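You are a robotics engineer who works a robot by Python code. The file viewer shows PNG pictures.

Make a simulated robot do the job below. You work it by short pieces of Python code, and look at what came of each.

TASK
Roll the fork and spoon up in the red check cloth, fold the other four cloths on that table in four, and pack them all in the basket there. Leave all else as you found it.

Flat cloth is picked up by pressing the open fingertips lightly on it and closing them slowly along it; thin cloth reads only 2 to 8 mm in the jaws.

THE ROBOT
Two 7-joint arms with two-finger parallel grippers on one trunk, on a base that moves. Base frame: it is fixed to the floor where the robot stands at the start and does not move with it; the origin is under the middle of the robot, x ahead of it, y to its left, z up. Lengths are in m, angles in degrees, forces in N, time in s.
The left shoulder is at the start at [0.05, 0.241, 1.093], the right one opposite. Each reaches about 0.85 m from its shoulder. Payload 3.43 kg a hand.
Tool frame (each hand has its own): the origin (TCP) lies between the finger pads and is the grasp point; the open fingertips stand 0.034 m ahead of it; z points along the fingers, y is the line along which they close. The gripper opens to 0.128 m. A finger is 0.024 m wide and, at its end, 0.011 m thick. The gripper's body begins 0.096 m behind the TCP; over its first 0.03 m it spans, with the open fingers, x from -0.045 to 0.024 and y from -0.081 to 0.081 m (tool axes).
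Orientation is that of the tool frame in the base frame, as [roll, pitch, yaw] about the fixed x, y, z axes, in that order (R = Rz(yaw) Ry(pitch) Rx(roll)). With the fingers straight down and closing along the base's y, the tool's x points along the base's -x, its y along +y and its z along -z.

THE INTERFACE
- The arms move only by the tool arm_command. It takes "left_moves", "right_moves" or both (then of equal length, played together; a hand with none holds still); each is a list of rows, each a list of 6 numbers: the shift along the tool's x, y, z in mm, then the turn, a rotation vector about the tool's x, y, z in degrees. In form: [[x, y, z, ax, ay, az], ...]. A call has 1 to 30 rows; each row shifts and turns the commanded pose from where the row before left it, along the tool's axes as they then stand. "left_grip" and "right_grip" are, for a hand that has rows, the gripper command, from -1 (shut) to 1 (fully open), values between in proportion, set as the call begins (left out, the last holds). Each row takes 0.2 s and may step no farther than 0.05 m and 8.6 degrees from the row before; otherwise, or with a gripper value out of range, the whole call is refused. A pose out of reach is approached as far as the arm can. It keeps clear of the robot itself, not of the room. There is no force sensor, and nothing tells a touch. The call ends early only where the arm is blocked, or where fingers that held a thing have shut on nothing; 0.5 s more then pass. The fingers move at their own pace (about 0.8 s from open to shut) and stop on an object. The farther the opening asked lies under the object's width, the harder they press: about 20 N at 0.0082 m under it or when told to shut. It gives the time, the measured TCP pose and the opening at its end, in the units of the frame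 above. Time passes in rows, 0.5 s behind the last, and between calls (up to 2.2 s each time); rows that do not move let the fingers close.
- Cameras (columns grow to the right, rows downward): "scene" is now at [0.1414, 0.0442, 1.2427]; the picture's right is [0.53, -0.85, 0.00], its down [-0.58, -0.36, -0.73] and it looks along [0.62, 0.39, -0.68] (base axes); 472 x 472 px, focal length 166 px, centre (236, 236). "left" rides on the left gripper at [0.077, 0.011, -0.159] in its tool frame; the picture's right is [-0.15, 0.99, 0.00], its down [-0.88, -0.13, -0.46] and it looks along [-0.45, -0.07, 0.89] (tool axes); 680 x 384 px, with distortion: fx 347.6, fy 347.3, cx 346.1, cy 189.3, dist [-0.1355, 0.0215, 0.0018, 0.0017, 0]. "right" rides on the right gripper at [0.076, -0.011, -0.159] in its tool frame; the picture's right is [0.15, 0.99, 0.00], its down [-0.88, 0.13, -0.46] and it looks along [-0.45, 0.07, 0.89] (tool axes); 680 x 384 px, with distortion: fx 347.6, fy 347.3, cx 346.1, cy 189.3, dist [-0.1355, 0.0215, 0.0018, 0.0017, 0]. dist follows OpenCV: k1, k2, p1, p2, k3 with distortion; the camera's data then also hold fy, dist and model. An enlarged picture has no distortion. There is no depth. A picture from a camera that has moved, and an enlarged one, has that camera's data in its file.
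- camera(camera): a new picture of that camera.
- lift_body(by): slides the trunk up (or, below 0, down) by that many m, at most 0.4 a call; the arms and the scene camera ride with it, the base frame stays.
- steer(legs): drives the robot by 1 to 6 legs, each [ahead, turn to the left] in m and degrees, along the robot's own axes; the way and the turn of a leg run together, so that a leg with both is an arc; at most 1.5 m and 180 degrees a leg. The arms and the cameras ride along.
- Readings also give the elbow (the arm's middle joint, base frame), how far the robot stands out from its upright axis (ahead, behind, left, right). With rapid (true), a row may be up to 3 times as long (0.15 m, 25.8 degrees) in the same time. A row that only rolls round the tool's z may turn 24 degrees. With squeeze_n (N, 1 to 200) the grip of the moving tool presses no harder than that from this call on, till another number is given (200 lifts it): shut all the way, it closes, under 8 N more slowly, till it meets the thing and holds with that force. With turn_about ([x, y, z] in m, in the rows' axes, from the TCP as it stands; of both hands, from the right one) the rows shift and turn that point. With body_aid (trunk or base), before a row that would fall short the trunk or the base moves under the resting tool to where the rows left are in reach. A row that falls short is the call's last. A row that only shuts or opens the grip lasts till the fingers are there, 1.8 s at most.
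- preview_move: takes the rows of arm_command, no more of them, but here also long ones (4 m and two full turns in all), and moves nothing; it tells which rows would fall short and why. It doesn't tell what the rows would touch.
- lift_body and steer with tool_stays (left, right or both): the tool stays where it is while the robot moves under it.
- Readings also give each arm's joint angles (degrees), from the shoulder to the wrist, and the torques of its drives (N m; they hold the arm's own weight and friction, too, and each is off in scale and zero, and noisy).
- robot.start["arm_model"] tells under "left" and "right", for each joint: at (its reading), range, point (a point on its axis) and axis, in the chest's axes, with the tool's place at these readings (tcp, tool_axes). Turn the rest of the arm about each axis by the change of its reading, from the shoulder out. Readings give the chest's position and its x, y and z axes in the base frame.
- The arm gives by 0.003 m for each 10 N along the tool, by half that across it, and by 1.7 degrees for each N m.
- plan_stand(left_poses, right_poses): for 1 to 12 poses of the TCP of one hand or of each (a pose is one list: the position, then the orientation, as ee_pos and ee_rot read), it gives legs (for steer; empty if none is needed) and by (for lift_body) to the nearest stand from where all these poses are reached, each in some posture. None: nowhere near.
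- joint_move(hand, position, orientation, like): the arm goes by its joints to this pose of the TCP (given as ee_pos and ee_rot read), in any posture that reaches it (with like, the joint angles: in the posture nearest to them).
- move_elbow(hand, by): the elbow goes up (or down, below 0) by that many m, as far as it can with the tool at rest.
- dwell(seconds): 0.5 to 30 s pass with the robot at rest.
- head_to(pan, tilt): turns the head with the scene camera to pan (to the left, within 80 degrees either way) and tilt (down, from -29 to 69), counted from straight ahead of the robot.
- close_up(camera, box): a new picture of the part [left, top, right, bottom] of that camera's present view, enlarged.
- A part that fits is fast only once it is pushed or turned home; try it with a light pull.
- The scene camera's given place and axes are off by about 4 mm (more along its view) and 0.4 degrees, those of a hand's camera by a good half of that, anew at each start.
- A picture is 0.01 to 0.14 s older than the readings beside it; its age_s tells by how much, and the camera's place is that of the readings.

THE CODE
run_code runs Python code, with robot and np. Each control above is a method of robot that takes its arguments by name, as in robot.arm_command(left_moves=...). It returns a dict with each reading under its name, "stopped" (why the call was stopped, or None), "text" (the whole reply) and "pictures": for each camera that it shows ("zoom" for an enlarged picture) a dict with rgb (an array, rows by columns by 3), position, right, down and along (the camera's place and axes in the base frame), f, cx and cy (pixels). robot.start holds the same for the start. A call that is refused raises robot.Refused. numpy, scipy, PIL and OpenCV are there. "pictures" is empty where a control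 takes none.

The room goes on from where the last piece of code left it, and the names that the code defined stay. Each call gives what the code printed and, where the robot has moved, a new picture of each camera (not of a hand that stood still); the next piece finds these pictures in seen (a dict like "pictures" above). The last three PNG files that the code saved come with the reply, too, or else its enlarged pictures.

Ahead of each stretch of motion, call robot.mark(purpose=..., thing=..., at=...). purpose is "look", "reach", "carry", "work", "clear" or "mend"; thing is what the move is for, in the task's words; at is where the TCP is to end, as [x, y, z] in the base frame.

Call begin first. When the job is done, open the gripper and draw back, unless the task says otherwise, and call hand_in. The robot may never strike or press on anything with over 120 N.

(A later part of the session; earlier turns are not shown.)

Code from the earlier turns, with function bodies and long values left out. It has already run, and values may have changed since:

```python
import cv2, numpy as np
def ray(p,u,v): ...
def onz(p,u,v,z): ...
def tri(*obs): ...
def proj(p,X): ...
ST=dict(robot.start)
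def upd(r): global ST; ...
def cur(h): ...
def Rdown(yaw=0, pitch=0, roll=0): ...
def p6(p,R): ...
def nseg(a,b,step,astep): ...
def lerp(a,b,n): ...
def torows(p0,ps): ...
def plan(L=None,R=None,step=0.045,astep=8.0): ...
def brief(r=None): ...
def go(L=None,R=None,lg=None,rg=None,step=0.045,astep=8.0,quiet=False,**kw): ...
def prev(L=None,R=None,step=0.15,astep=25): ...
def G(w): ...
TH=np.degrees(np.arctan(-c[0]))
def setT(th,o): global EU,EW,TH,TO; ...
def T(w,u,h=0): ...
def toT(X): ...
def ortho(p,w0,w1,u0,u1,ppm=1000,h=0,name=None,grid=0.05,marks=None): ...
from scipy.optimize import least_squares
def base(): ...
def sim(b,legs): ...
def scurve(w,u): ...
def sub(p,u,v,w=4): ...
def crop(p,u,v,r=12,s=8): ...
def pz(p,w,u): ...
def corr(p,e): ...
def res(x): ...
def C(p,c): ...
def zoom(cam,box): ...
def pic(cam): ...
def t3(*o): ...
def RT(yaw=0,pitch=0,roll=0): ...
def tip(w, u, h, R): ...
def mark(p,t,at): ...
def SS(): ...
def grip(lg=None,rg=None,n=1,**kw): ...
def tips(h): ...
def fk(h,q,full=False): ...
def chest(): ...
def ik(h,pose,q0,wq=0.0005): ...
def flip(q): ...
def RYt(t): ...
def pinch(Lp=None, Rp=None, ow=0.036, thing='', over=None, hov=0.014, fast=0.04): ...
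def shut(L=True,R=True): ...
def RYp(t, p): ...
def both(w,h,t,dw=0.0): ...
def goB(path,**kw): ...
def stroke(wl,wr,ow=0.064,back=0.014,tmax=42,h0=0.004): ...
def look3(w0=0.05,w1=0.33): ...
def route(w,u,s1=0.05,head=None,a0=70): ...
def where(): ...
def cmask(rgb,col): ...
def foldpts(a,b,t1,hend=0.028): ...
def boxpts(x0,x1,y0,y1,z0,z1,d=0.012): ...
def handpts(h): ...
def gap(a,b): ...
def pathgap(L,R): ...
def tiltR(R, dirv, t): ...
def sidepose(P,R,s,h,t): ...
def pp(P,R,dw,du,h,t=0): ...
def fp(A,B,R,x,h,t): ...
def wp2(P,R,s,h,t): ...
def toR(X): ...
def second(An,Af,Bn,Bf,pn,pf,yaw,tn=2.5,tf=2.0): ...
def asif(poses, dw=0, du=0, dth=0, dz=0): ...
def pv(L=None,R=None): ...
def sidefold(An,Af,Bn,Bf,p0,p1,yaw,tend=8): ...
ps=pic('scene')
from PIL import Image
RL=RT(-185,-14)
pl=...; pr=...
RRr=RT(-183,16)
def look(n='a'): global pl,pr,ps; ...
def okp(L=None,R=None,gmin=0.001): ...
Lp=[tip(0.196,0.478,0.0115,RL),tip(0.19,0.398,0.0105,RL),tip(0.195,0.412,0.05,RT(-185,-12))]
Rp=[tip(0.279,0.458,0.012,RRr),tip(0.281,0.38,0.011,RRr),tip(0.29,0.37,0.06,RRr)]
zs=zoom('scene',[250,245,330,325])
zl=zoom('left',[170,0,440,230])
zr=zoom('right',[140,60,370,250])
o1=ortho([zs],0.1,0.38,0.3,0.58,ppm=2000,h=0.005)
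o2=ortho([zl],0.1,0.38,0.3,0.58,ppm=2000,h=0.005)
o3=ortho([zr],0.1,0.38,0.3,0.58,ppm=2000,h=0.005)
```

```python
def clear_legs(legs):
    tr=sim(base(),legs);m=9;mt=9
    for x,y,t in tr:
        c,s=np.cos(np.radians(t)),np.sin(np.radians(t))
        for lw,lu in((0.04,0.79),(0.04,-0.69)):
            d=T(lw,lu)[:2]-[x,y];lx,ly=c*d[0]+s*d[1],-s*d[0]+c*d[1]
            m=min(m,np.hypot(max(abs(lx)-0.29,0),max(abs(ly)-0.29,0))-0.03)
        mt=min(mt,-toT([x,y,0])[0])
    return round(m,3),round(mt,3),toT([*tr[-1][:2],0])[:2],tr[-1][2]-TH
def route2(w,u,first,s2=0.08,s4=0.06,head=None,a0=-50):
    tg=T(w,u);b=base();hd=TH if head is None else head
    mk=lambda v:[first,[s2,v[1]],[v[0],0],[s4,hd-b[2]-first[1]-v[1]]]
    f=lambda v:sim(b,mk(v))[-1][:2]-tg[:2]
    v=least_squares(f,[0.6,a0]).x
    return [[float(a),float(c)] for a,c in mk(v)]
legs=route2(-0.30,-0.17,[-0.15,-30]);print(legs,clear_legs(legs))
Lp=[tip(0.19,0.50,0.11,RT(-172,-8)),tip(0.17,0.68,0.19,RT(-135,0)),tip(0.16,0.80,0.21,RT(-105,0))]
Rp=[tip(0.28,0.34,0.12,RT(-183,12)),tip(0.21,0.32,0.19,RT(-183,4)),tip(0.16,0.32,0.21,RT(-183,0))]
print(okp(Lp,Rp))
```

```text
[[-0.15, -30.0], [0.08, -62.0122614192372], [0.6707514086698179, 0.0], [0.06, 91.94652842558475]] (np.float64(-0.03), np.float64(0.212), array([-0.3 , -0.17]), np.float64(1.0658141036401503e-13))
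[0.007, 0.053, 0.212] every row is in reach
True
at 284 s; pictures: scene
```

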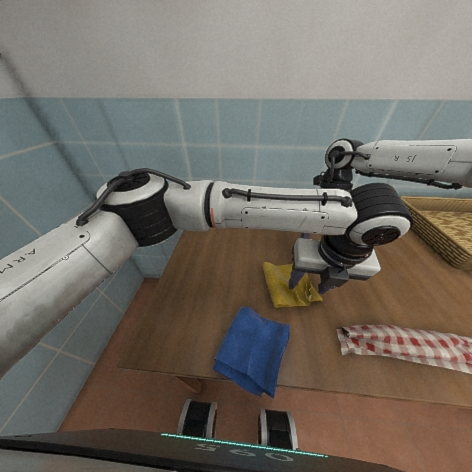

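```python
legs=route2(-0.30,-0.17,[-0.21,0],s2=0.1);print(legs)
tr=sim(base(),legs);m=9
for x,y,t in tr[40:]:
    c,s=np.cos(np.radians(t)),np.sin(np.radians(t));d=T(0.04,0.79)[:2]-[x,y];lx,ly=c*d[0]+s*d[1],-s*d[0]+c*d[1]
    m=min(m,np.hypot(max(abs(lx)-0.29,0),max(abs(ly)-0.29,0))-0.03)
print(m)
if m>0.03:
    mark('clear','yellow cloth',Lp[-1])
    go(L=Lp,R=Rp,step=0.048)
    mark('reach','green cloth',T(0.06,-0.17,0.24))
    r=upd(robot.steer(legs=legs));print(r['stopped']);where();brief()
    look()
    Image.fromarray(ps['rgb']).resize((944,944)).save('a_s.png')
```

```text
[[-0.21, 0.0], [0.1, -88.72519635576683], [0.6363697996525148, 0.0], [0.06, 88.65946336211437]]
0.05324737586963481
t 286.8 stop None | L [0.4491, 0.8155, 1.0445] [179.8, 0.1, 87.1] 0.0619 | R [0.5486, 0.3463, 1.0451] [-179.9, 0.0, 8.7] 0.0623
None
base [-0.2819 -0.1526] 1.3
t 298.9 stop None | L [0.5168, 0.103, 1.0449] [-179.9, 0.0, 88.1] 0.0619 | R [0.6257, -0.3643, 1.0449] [-179.9, 0.2, 9.9] 0.0623
at 299 s; pictures: scene, right, left, a_l.png, a_r.png, a_s.png
```

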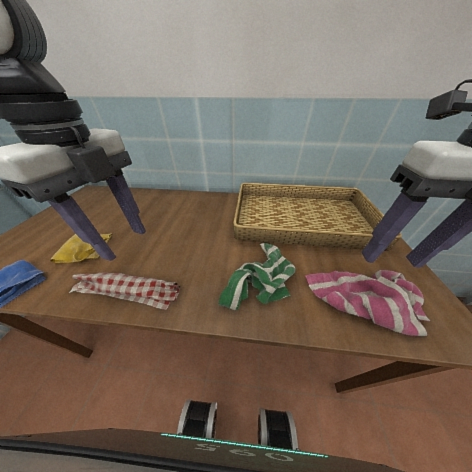

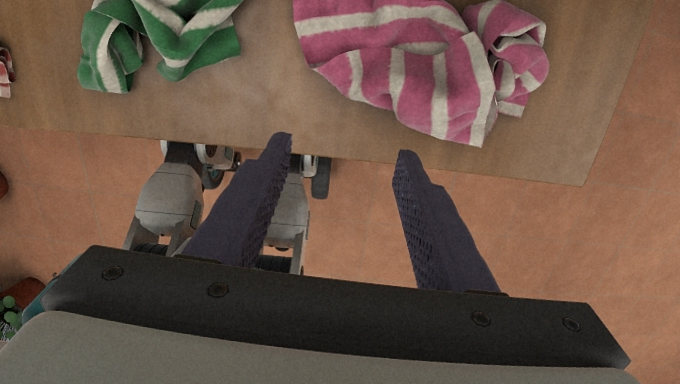

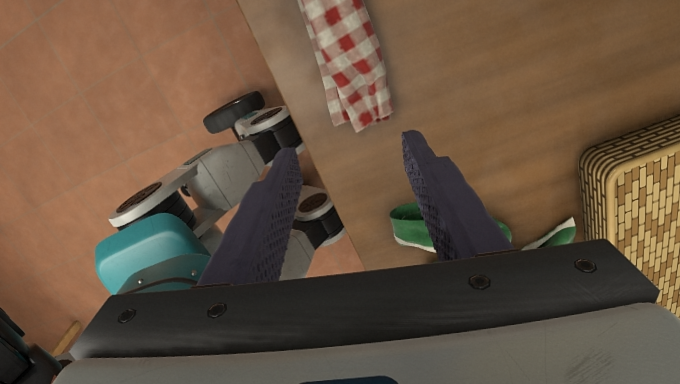

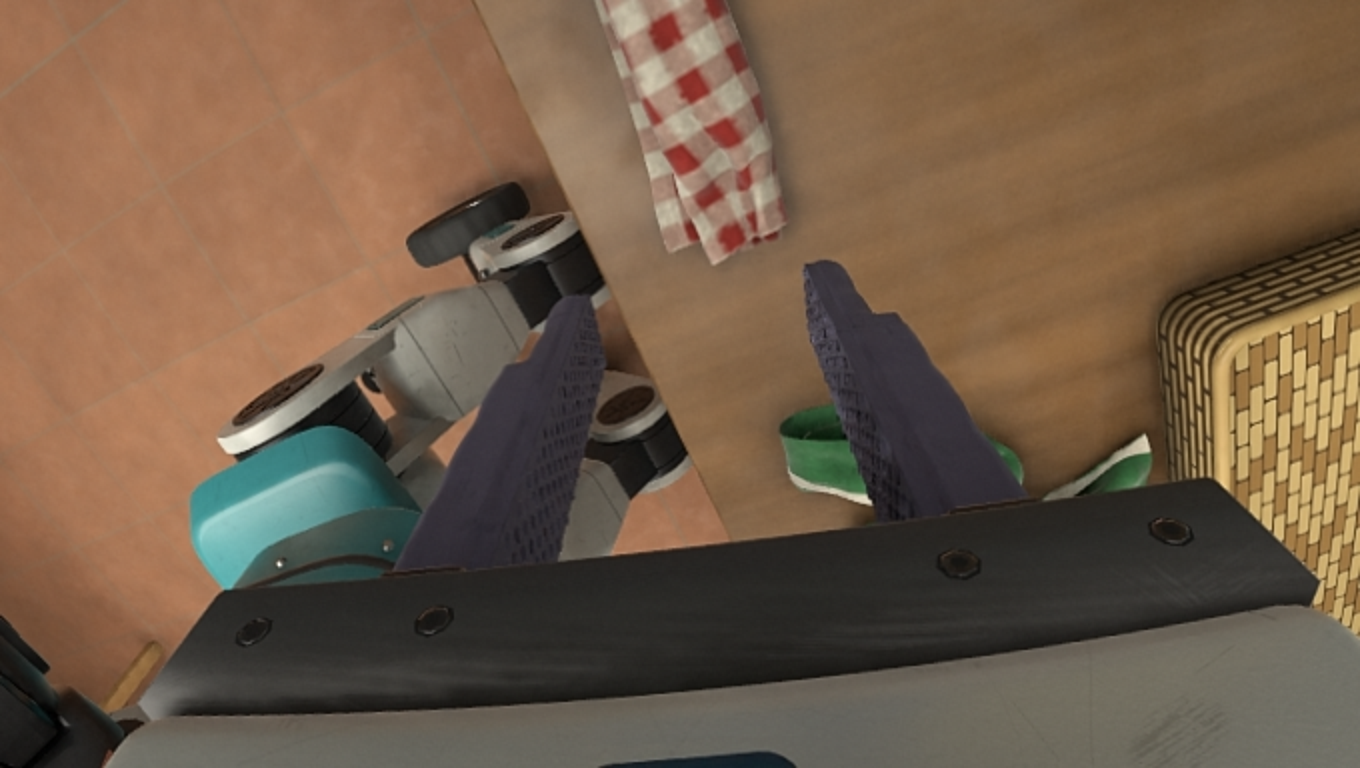

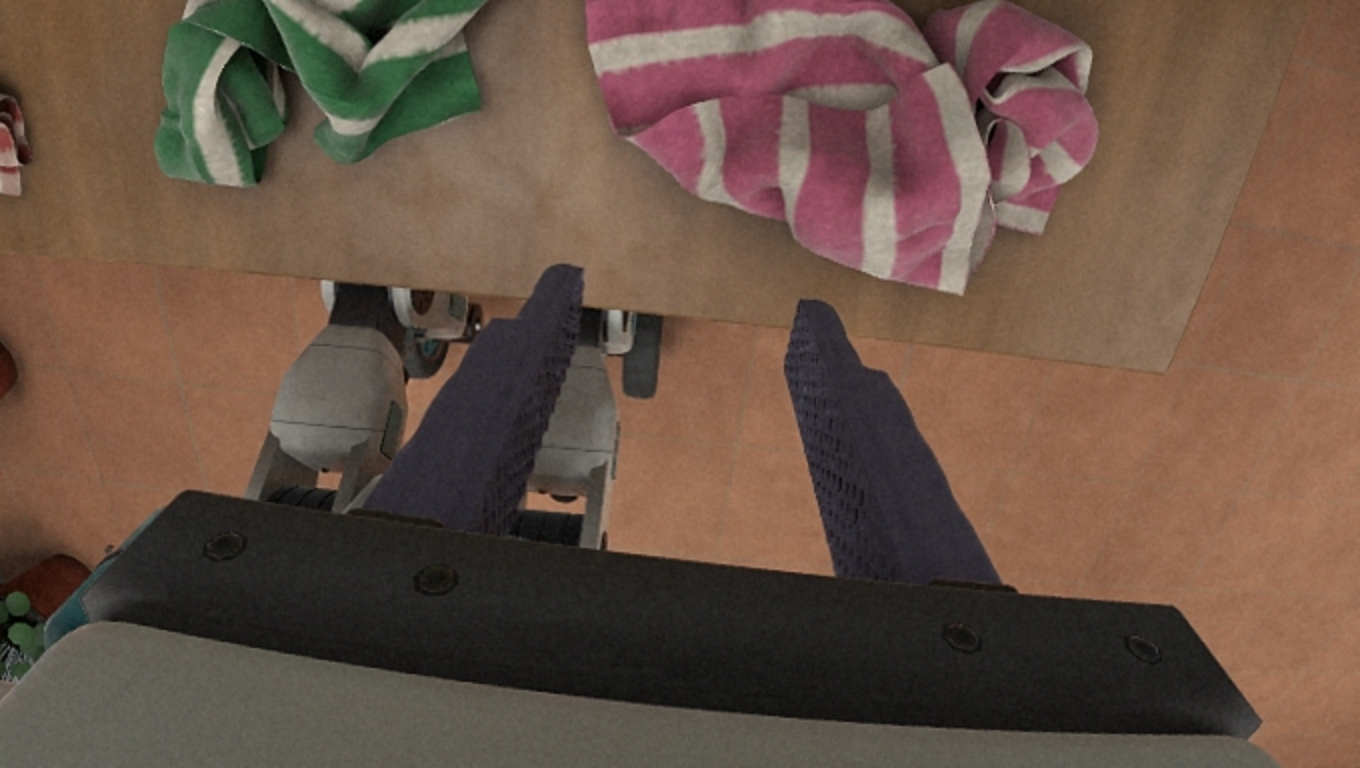

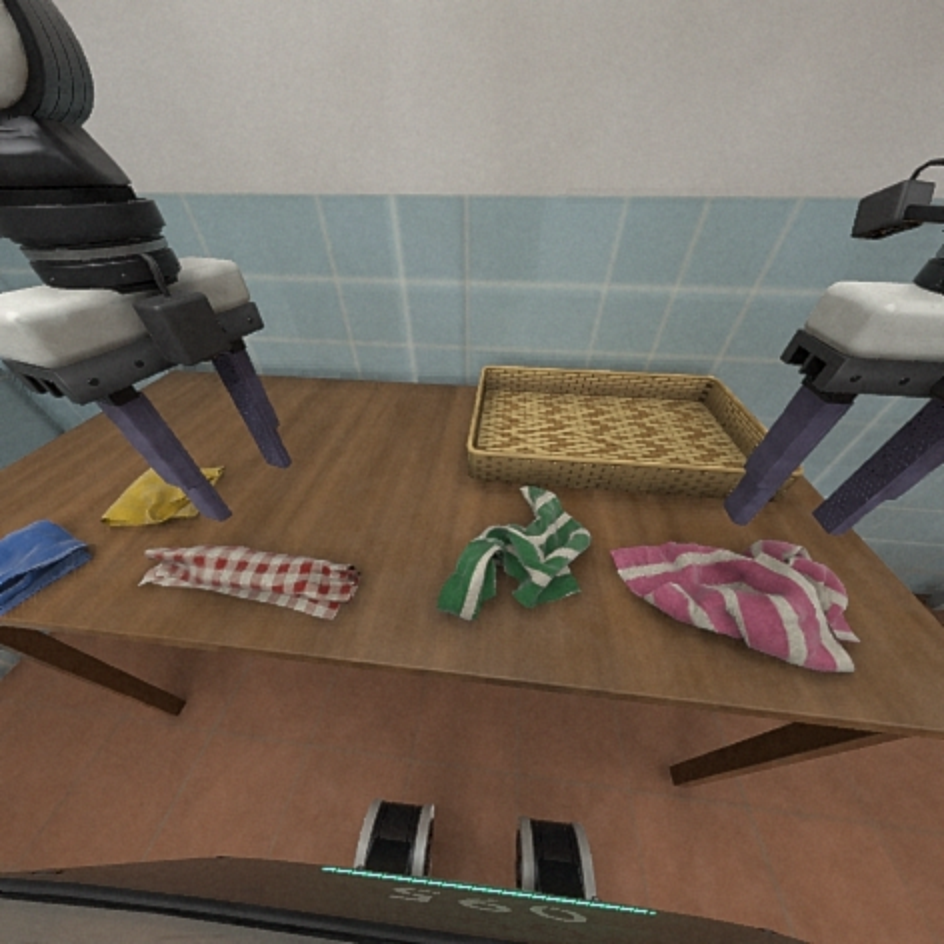

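```python
zg=zoom('scene',[213,235,303,325]);zp=zoom('scene',[300,235,436,371]);zr=zoom('right',[60,0,260,110])
Image.fromarray(zg['rgb']).resize((1416,1416),Image.LANCZOS).save('z_g.png')
Image.fromarray(zr['rgb']).resize((1360,770),Image.LANCZOS).save('z_r.png')
ortho([zg],0.03,0.39,-0.36,0.0,ppm=2500,h=0.005,name='o.png');
```

```text
at 299 s; pictures: z_g.png, z_r.png, o.png
```

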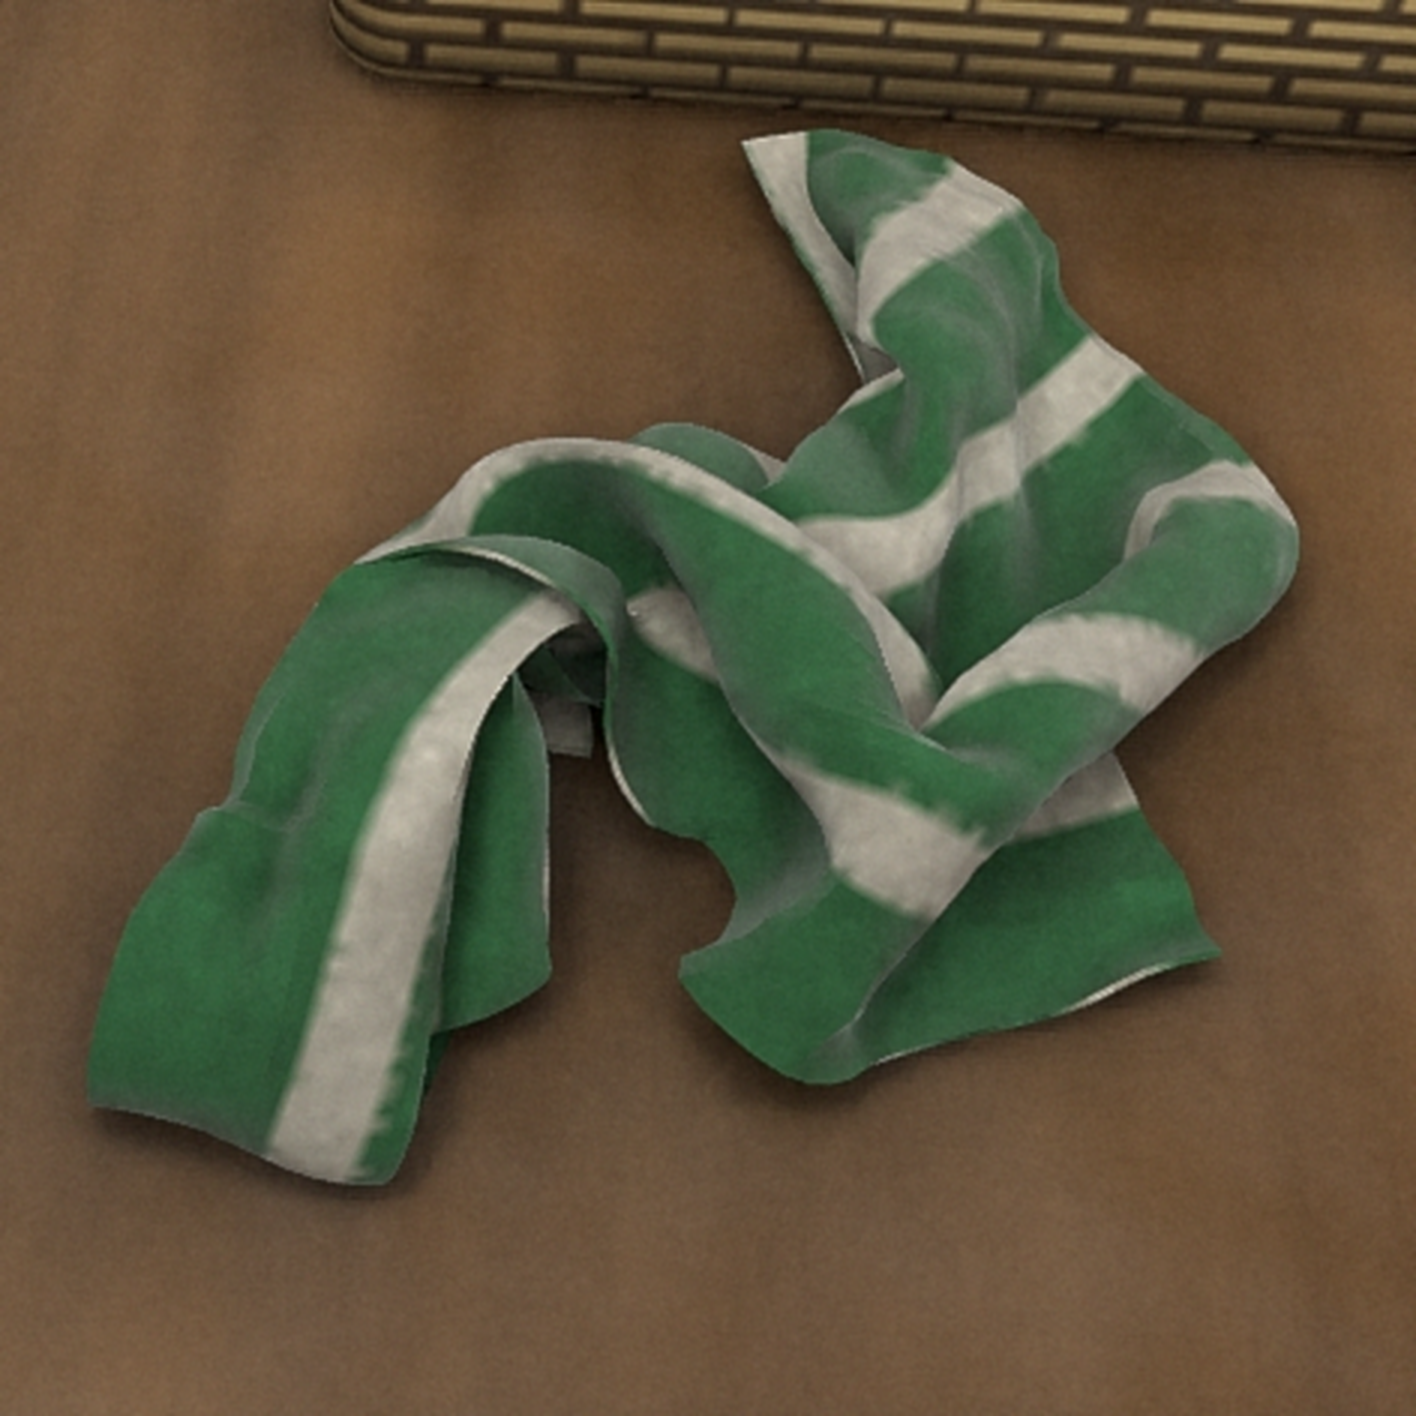

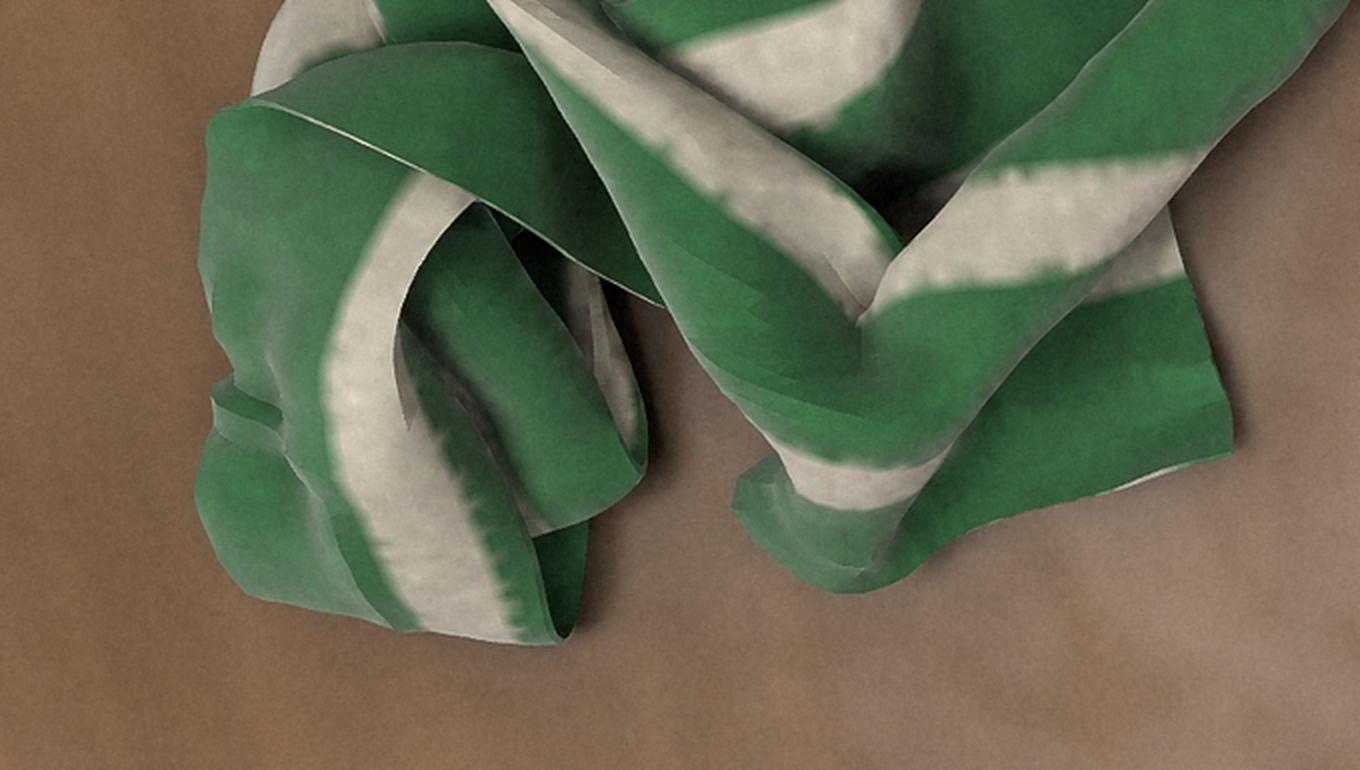

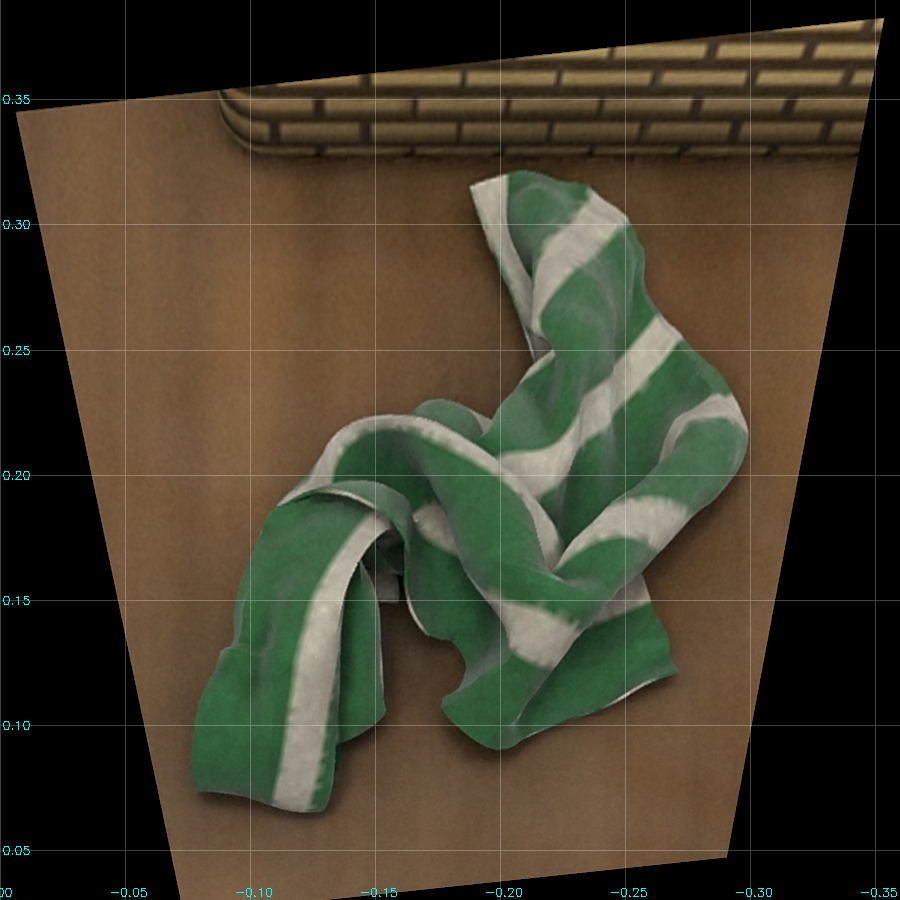

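```python
k=472/1416;kr=0.5
print('P2',t3((zg,1220*k,955*k),(zr,1233*kr,455*kr)))
print('P1',t3((zg,742*k,141*k),(pl,572,217)))
print('ridge stripe R',t3((zg,990*k,845*k),(zr,947*kr,448*kr)))
print('ridge stripe 5',t3((zg,1200*k,650*k),(zr,1203*kr,152*kr)))
print('V notch',t3((zg,920*k,728*k),(zr,865*kr,318*kr)))
print('stripe6 edge',t3((zg,1138*k,808*k),(zr,1183*kr,275*kr)))
print('left lobe',t3((zg,385*k,1183*k),(zr,565*kr,640*kr)))
zl=zoom('left',[500,100,680,260]);Image.fromarray(zl['rgb']).resize((1360,770),Image.LANCZOS).save('z_l.png')
zb=zoom('scene',[225,175,405,355]);Image.fromarray(zb['rgb']).resize((1416,1416),Image.LANCZOS).save('z_b.png')
o1=ortho([zb],0.25,0.45,-0.35,-0.03,ppm=2000,h=0.0);o2=ortho([pl],0.25,0.45,-0.35,-0.03,ppm=2000,h=0.0)
o3=ortho([zb],0.25,0.45,-0.35,-0.03,ppm=2000,h=0.062);o4=ortho([pl],0.25,0.45,-0.35,-0.03,ppm=2000,h=0.062)
Image.fromarray(np.vstack([np.hstack([o1,o2]),np.hstack([o3,o4])])).save('o.png')
```

```text
P2 (array([ 0.1193, -0.2709,  0.0074]), [0.0007, 0.0007])
P1 (array([ 0.3106, -0.1873,  0.0094]), [0.0005, 0.0005])
ridge stripe R (array([ 0.1185, -0.2268,  0.0365]), [0.0012, 0.0012])
ridge stripe 5 (array([ 0.1715, -0.2712,  0.0228]), [0.001, 0.001])
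V notch (array([ 0.1388, -0.2156,  0.0387]), [0.001, 0.001])
stripe6 edge (array([ 0.1501, -0.2611,  0.0026]), [0.0006, 0.0006])
left lobe (array([ 0.0664, -0.1296,  0.0022]), [0.0009, 0.0009])
at 299 s; pictures: z_l.png, z_b.png, o.png
```

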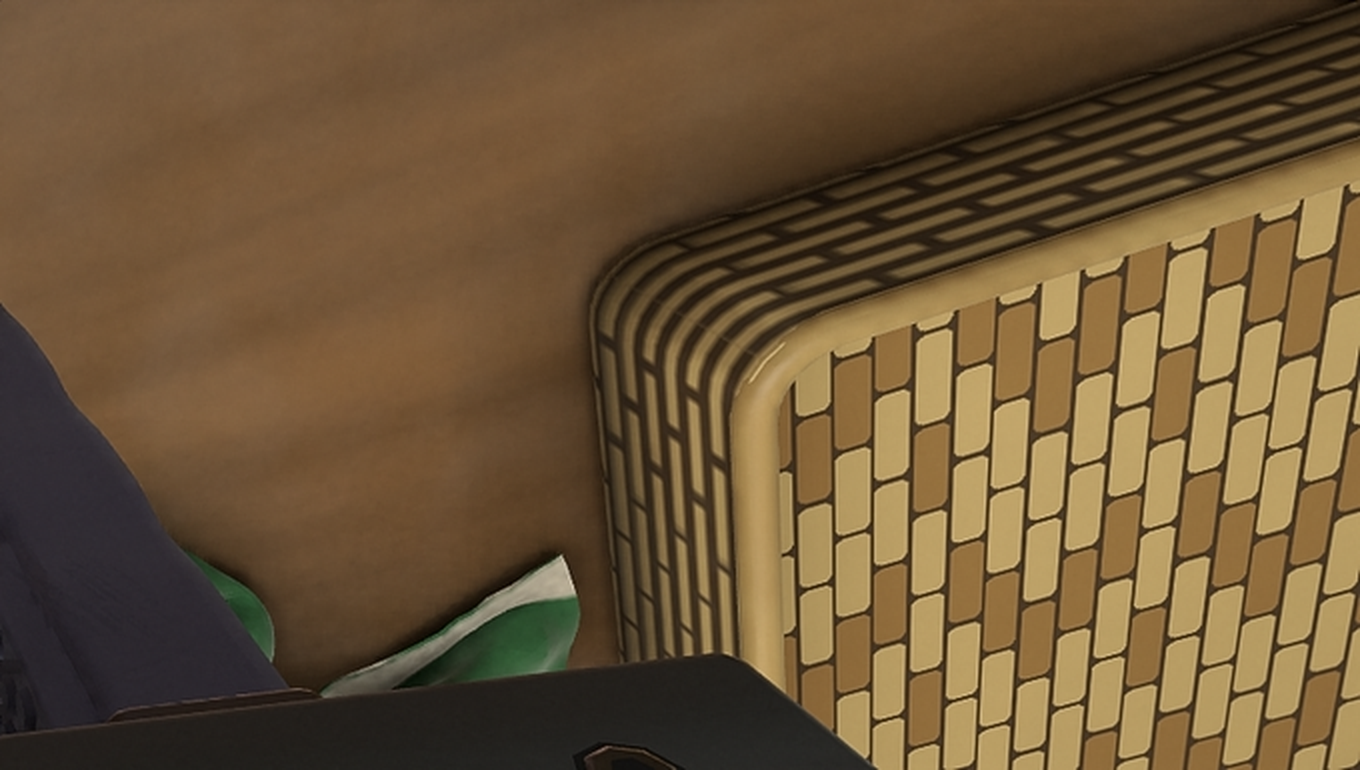

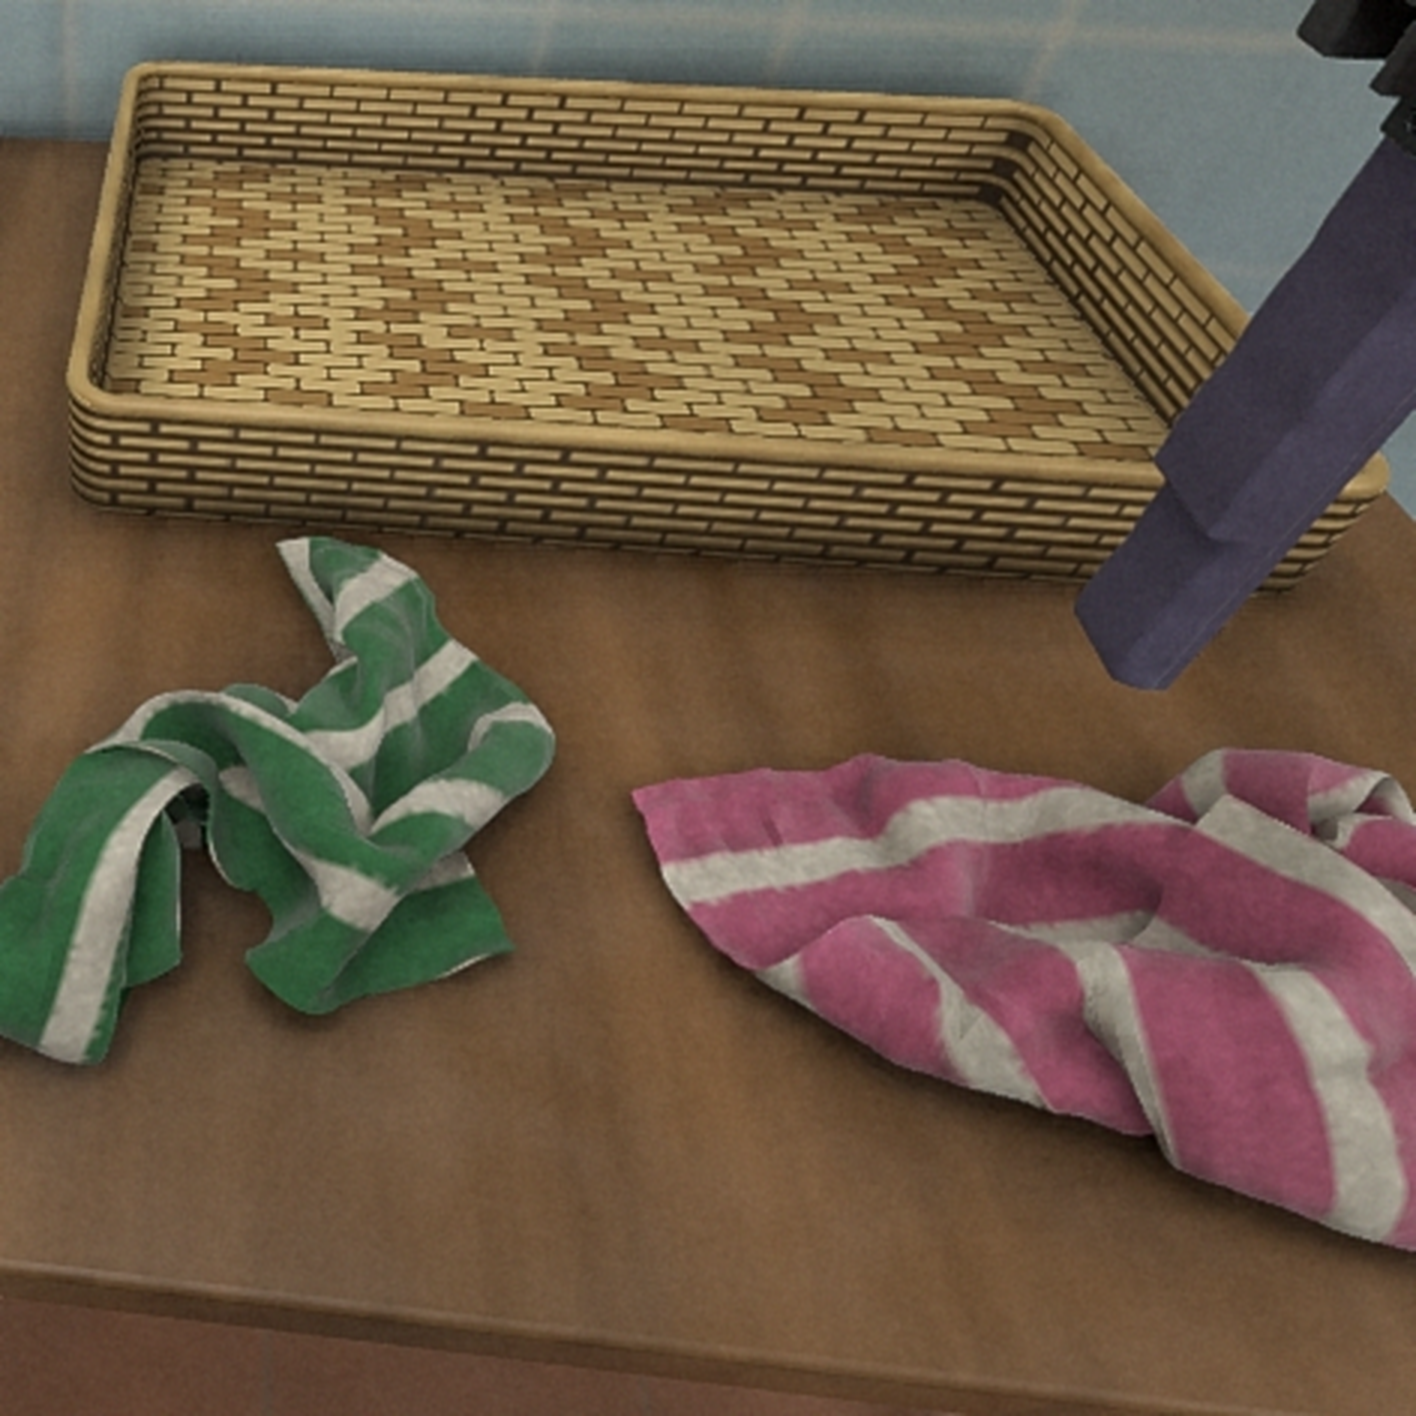

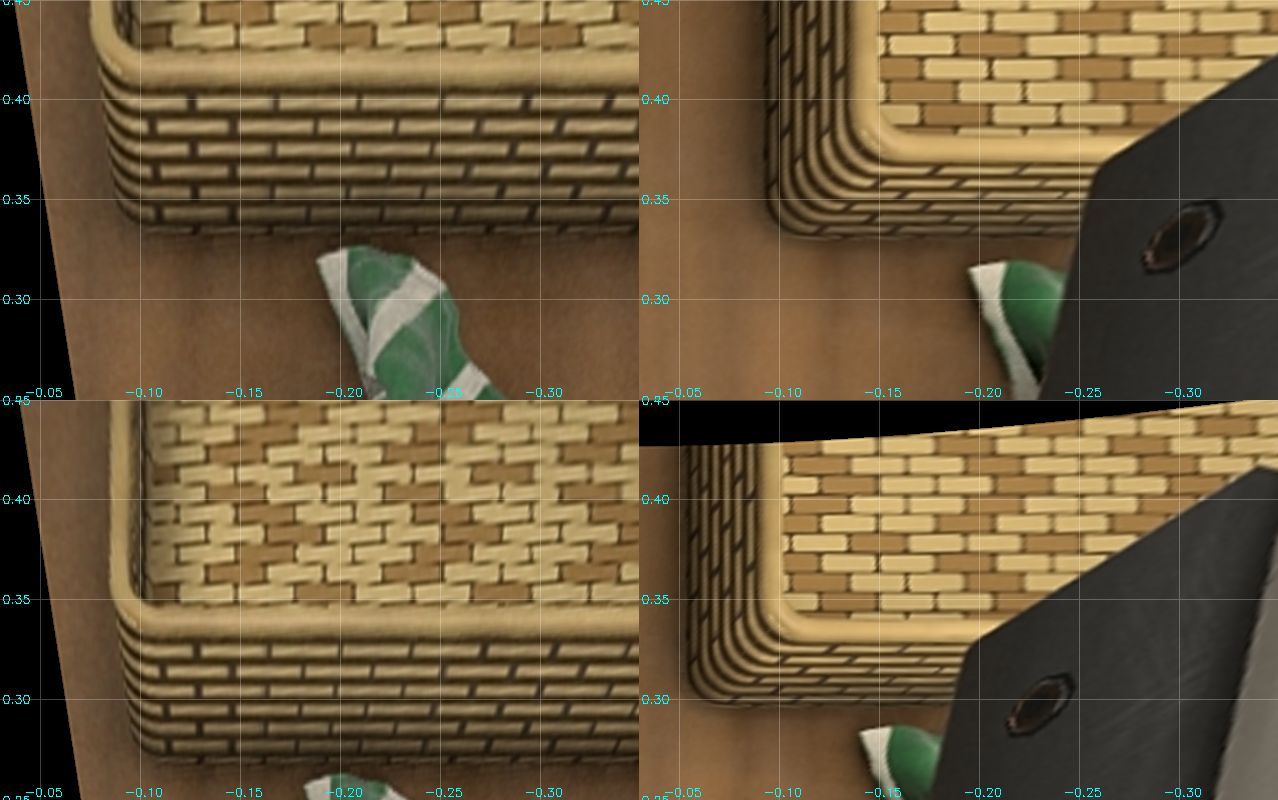

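```python
print(tips('left'), tips('right'))
n2=np.array([0.5,0.866]);P2=np.array([0.1193,-0.2709])
for pit in(-6,-10,-14):
  for yr,pr_ in((-210,0),(-210,-5),(-215,0)):
    Lq=tip(0.301,-0.204,0.002,RT(-190,pit));c=P2+0.014*n2;Rq=tip(c[0],c[1],0.0,RT(yr,pr_))
    print(pit,yr,pr_,round(gap(Lq,Rq),3))
  print(pv(L=[tip(0.26,-0.12,0.1,RT(-165,pit)),tip(0.295,-0.204,0.04,RT(-190,pit)),Lq]))
print(pv(R=[tip(0.12,-0.28,0.06,RT(-210,0)),Rq]))
```

```text
[0.0796 0.0886 0.2104] [ 0.0903 -0.3911  0.2104]
-6 -210 0 0.005
-6 -210 -5 0.013
-6 -215 0 0.013
every row is in reach
-10 -210 0 0.005
-10 -210 -5 0.016
-10 -215 0 0.002
every row is in reach
-14 -210 0 0.006
-14 -210 -5 0.007
-14 -215 0 0.004
every row is in reach
every row is in reach
at 299 s; pictures: scene
```

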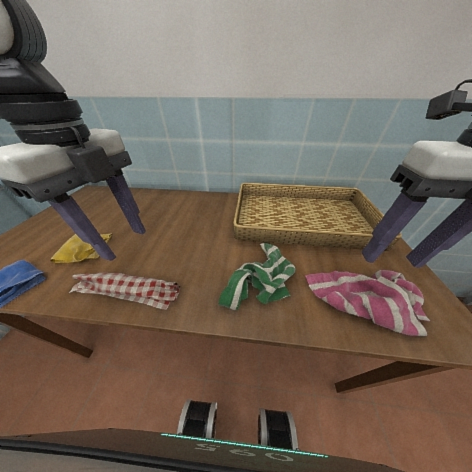

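```python
RLg=RT(-190,-6);RRg=RT(-213,-5)
c0=P2+0.001*n2
Lp=[tip(0.20,-0.04,0.15,RT(-150,-3)),tip(0.285,-0.18,0.085,RT(-185,-6)),tip(0.297,-0.203,0.04,RLg)]
Rp=[tip(0.10,-0.34,0.14,RT(-198,-2)),tip(0.112,-0.285,0.075,RT(-211,-5)),tip(c0[0],c0[1],0.035,RRg)]
if okp(Lp,Rp):
    mark('reach','green cloth',Lp[-1])
    go(L=Lp,R=Rp,step=[0.048,0.048,0.025],lg=G(0.038),rg=G(0.04))
    look()
```

```text
[0.141, 0.04, 0.023] every row is in reach
t 302.2 stop None | L [0.7854, -0.1378, 0.8742] [-179.9, -6.0, 1.8] 0.0376 | R [0.627, -0.2382, 0.8699] [179.7, -5.1, -21.1] 0.0405
at 302 s; pictures: scene, right, left, a_l.png, a_r.png
```

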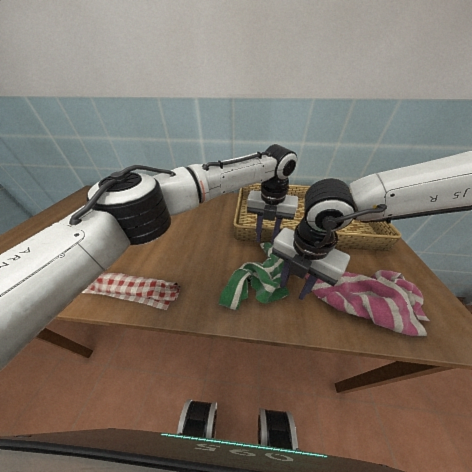

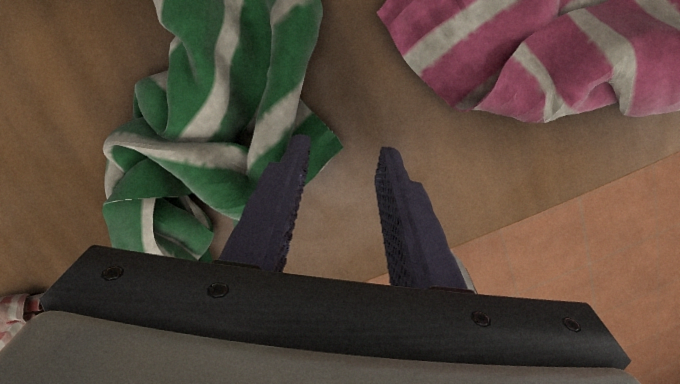

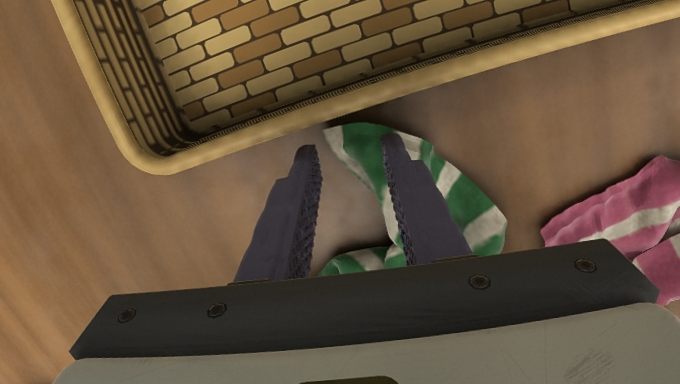

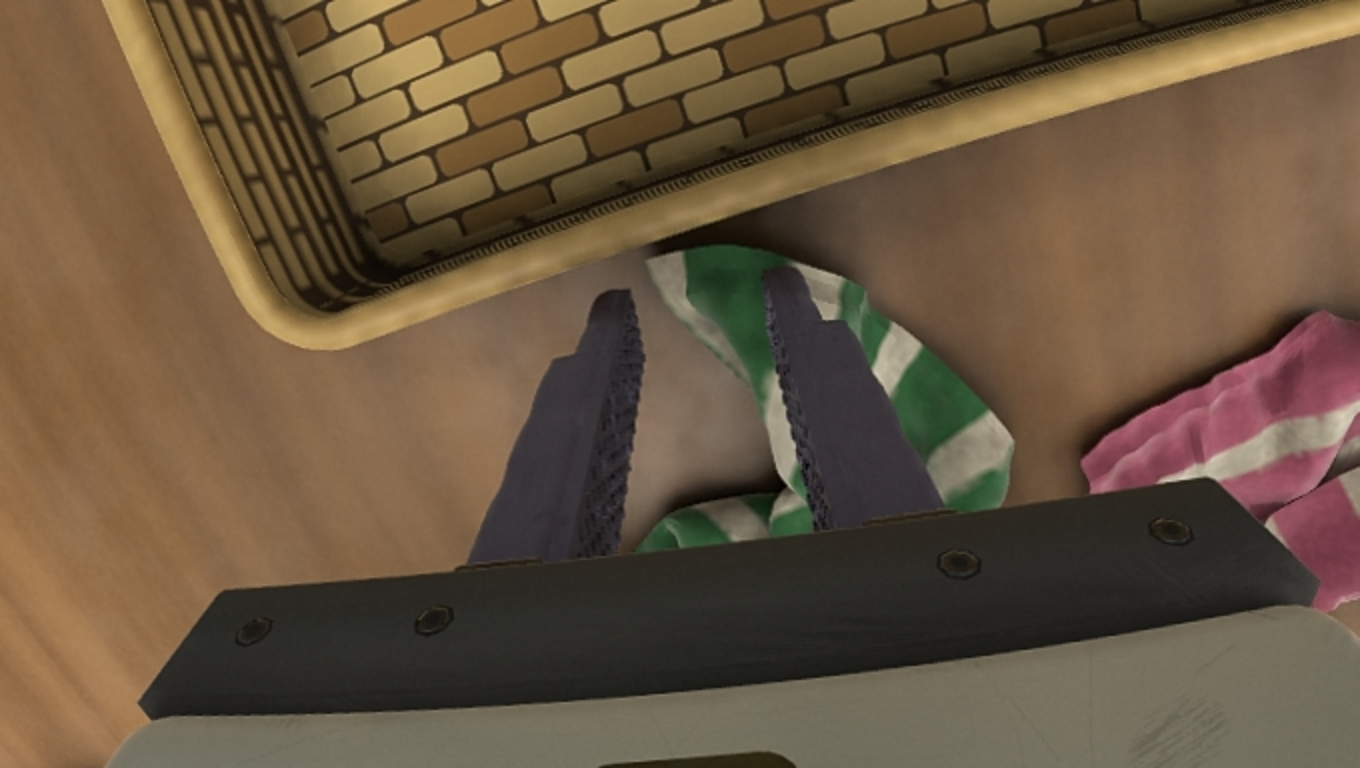

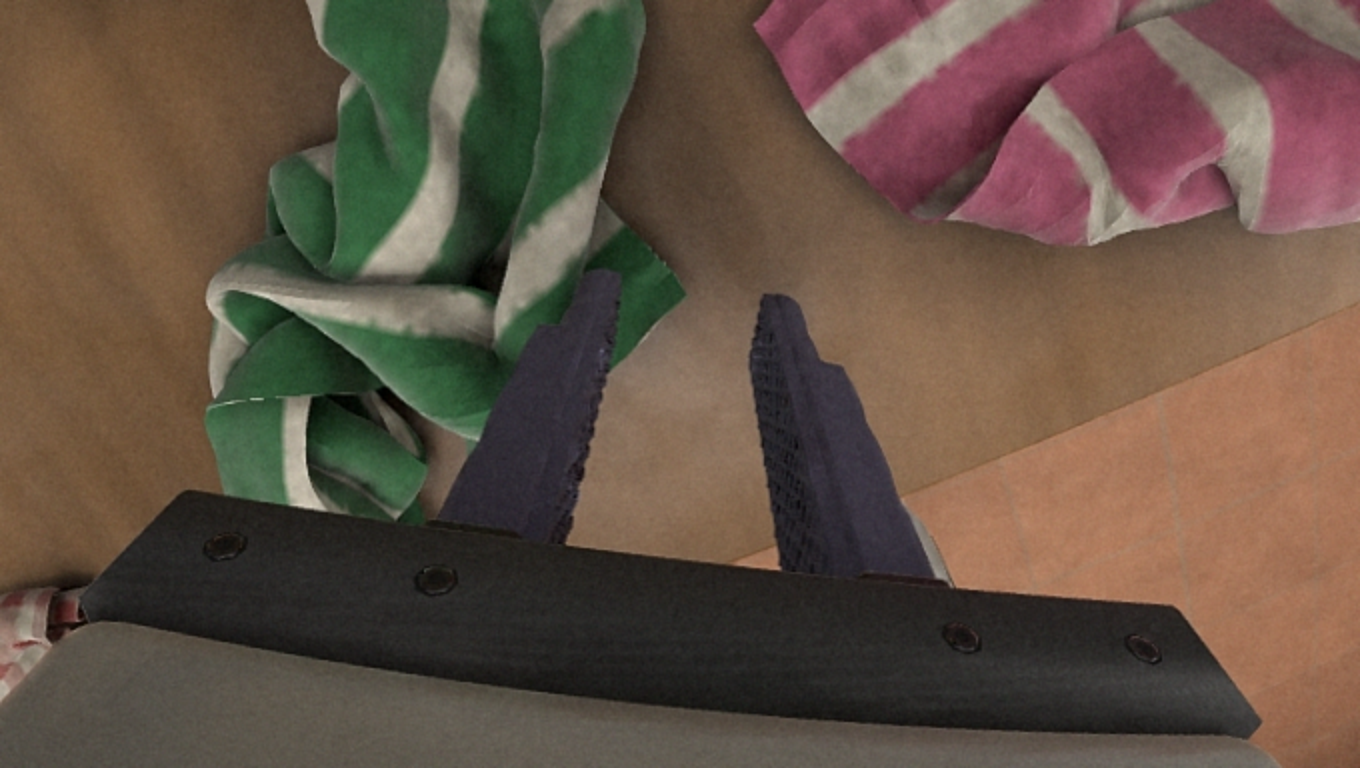

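```python
print(t3((pl,323,129),(zg,742*k,141*k)),t3((pr,343,147),(zg,1220*k,955*k)))
c1=P2+0.013*n2
Lp=[tip(0.300,-0.2035,0.014,RLg),tip(0.3005,-0.2035,0.006,RLg),tip(0.3005,-0.2035,0.0002,RLg)]
Rp=[tip(c0[0],c0[1],0.011,RRg),tip(c1[0],c1[1],0.006,RRg),tip(c1[0],c1[1],0.0,RRg)]
if okp(Lp,Rp):
    mark('reach','green cloth',Lp[-1])
    go(L=Lp,R=Rp,step=[0.015,0.008,0.007],quiet=True);print(tips('left'),tips('right'))
    shut()
    look()
```

```text
(array([ 0.3125, -0.1887,  0.0077]), [0.0011, 0.0011]) (array([ 0.1197, -0.2697,  0.008 ]), [0.0006, 0.0006])
[0.022, 0.017, 0.017] every row is in reach
[ 0.3008 -0.2035  0.0025] [ 0.1259 -0.2589  0.0013]
t 307.2 stop None | L [0.7892, -0.1378, 0.8369] [179.6, -6.1, 1.8] 0.0029 | R [0.631, -0.2264, 0.8359] [-179.7, -4.8, -21.1] 0.0021
at 307 s; pictures: scene, right, left, a_l.png, a_r.png
```

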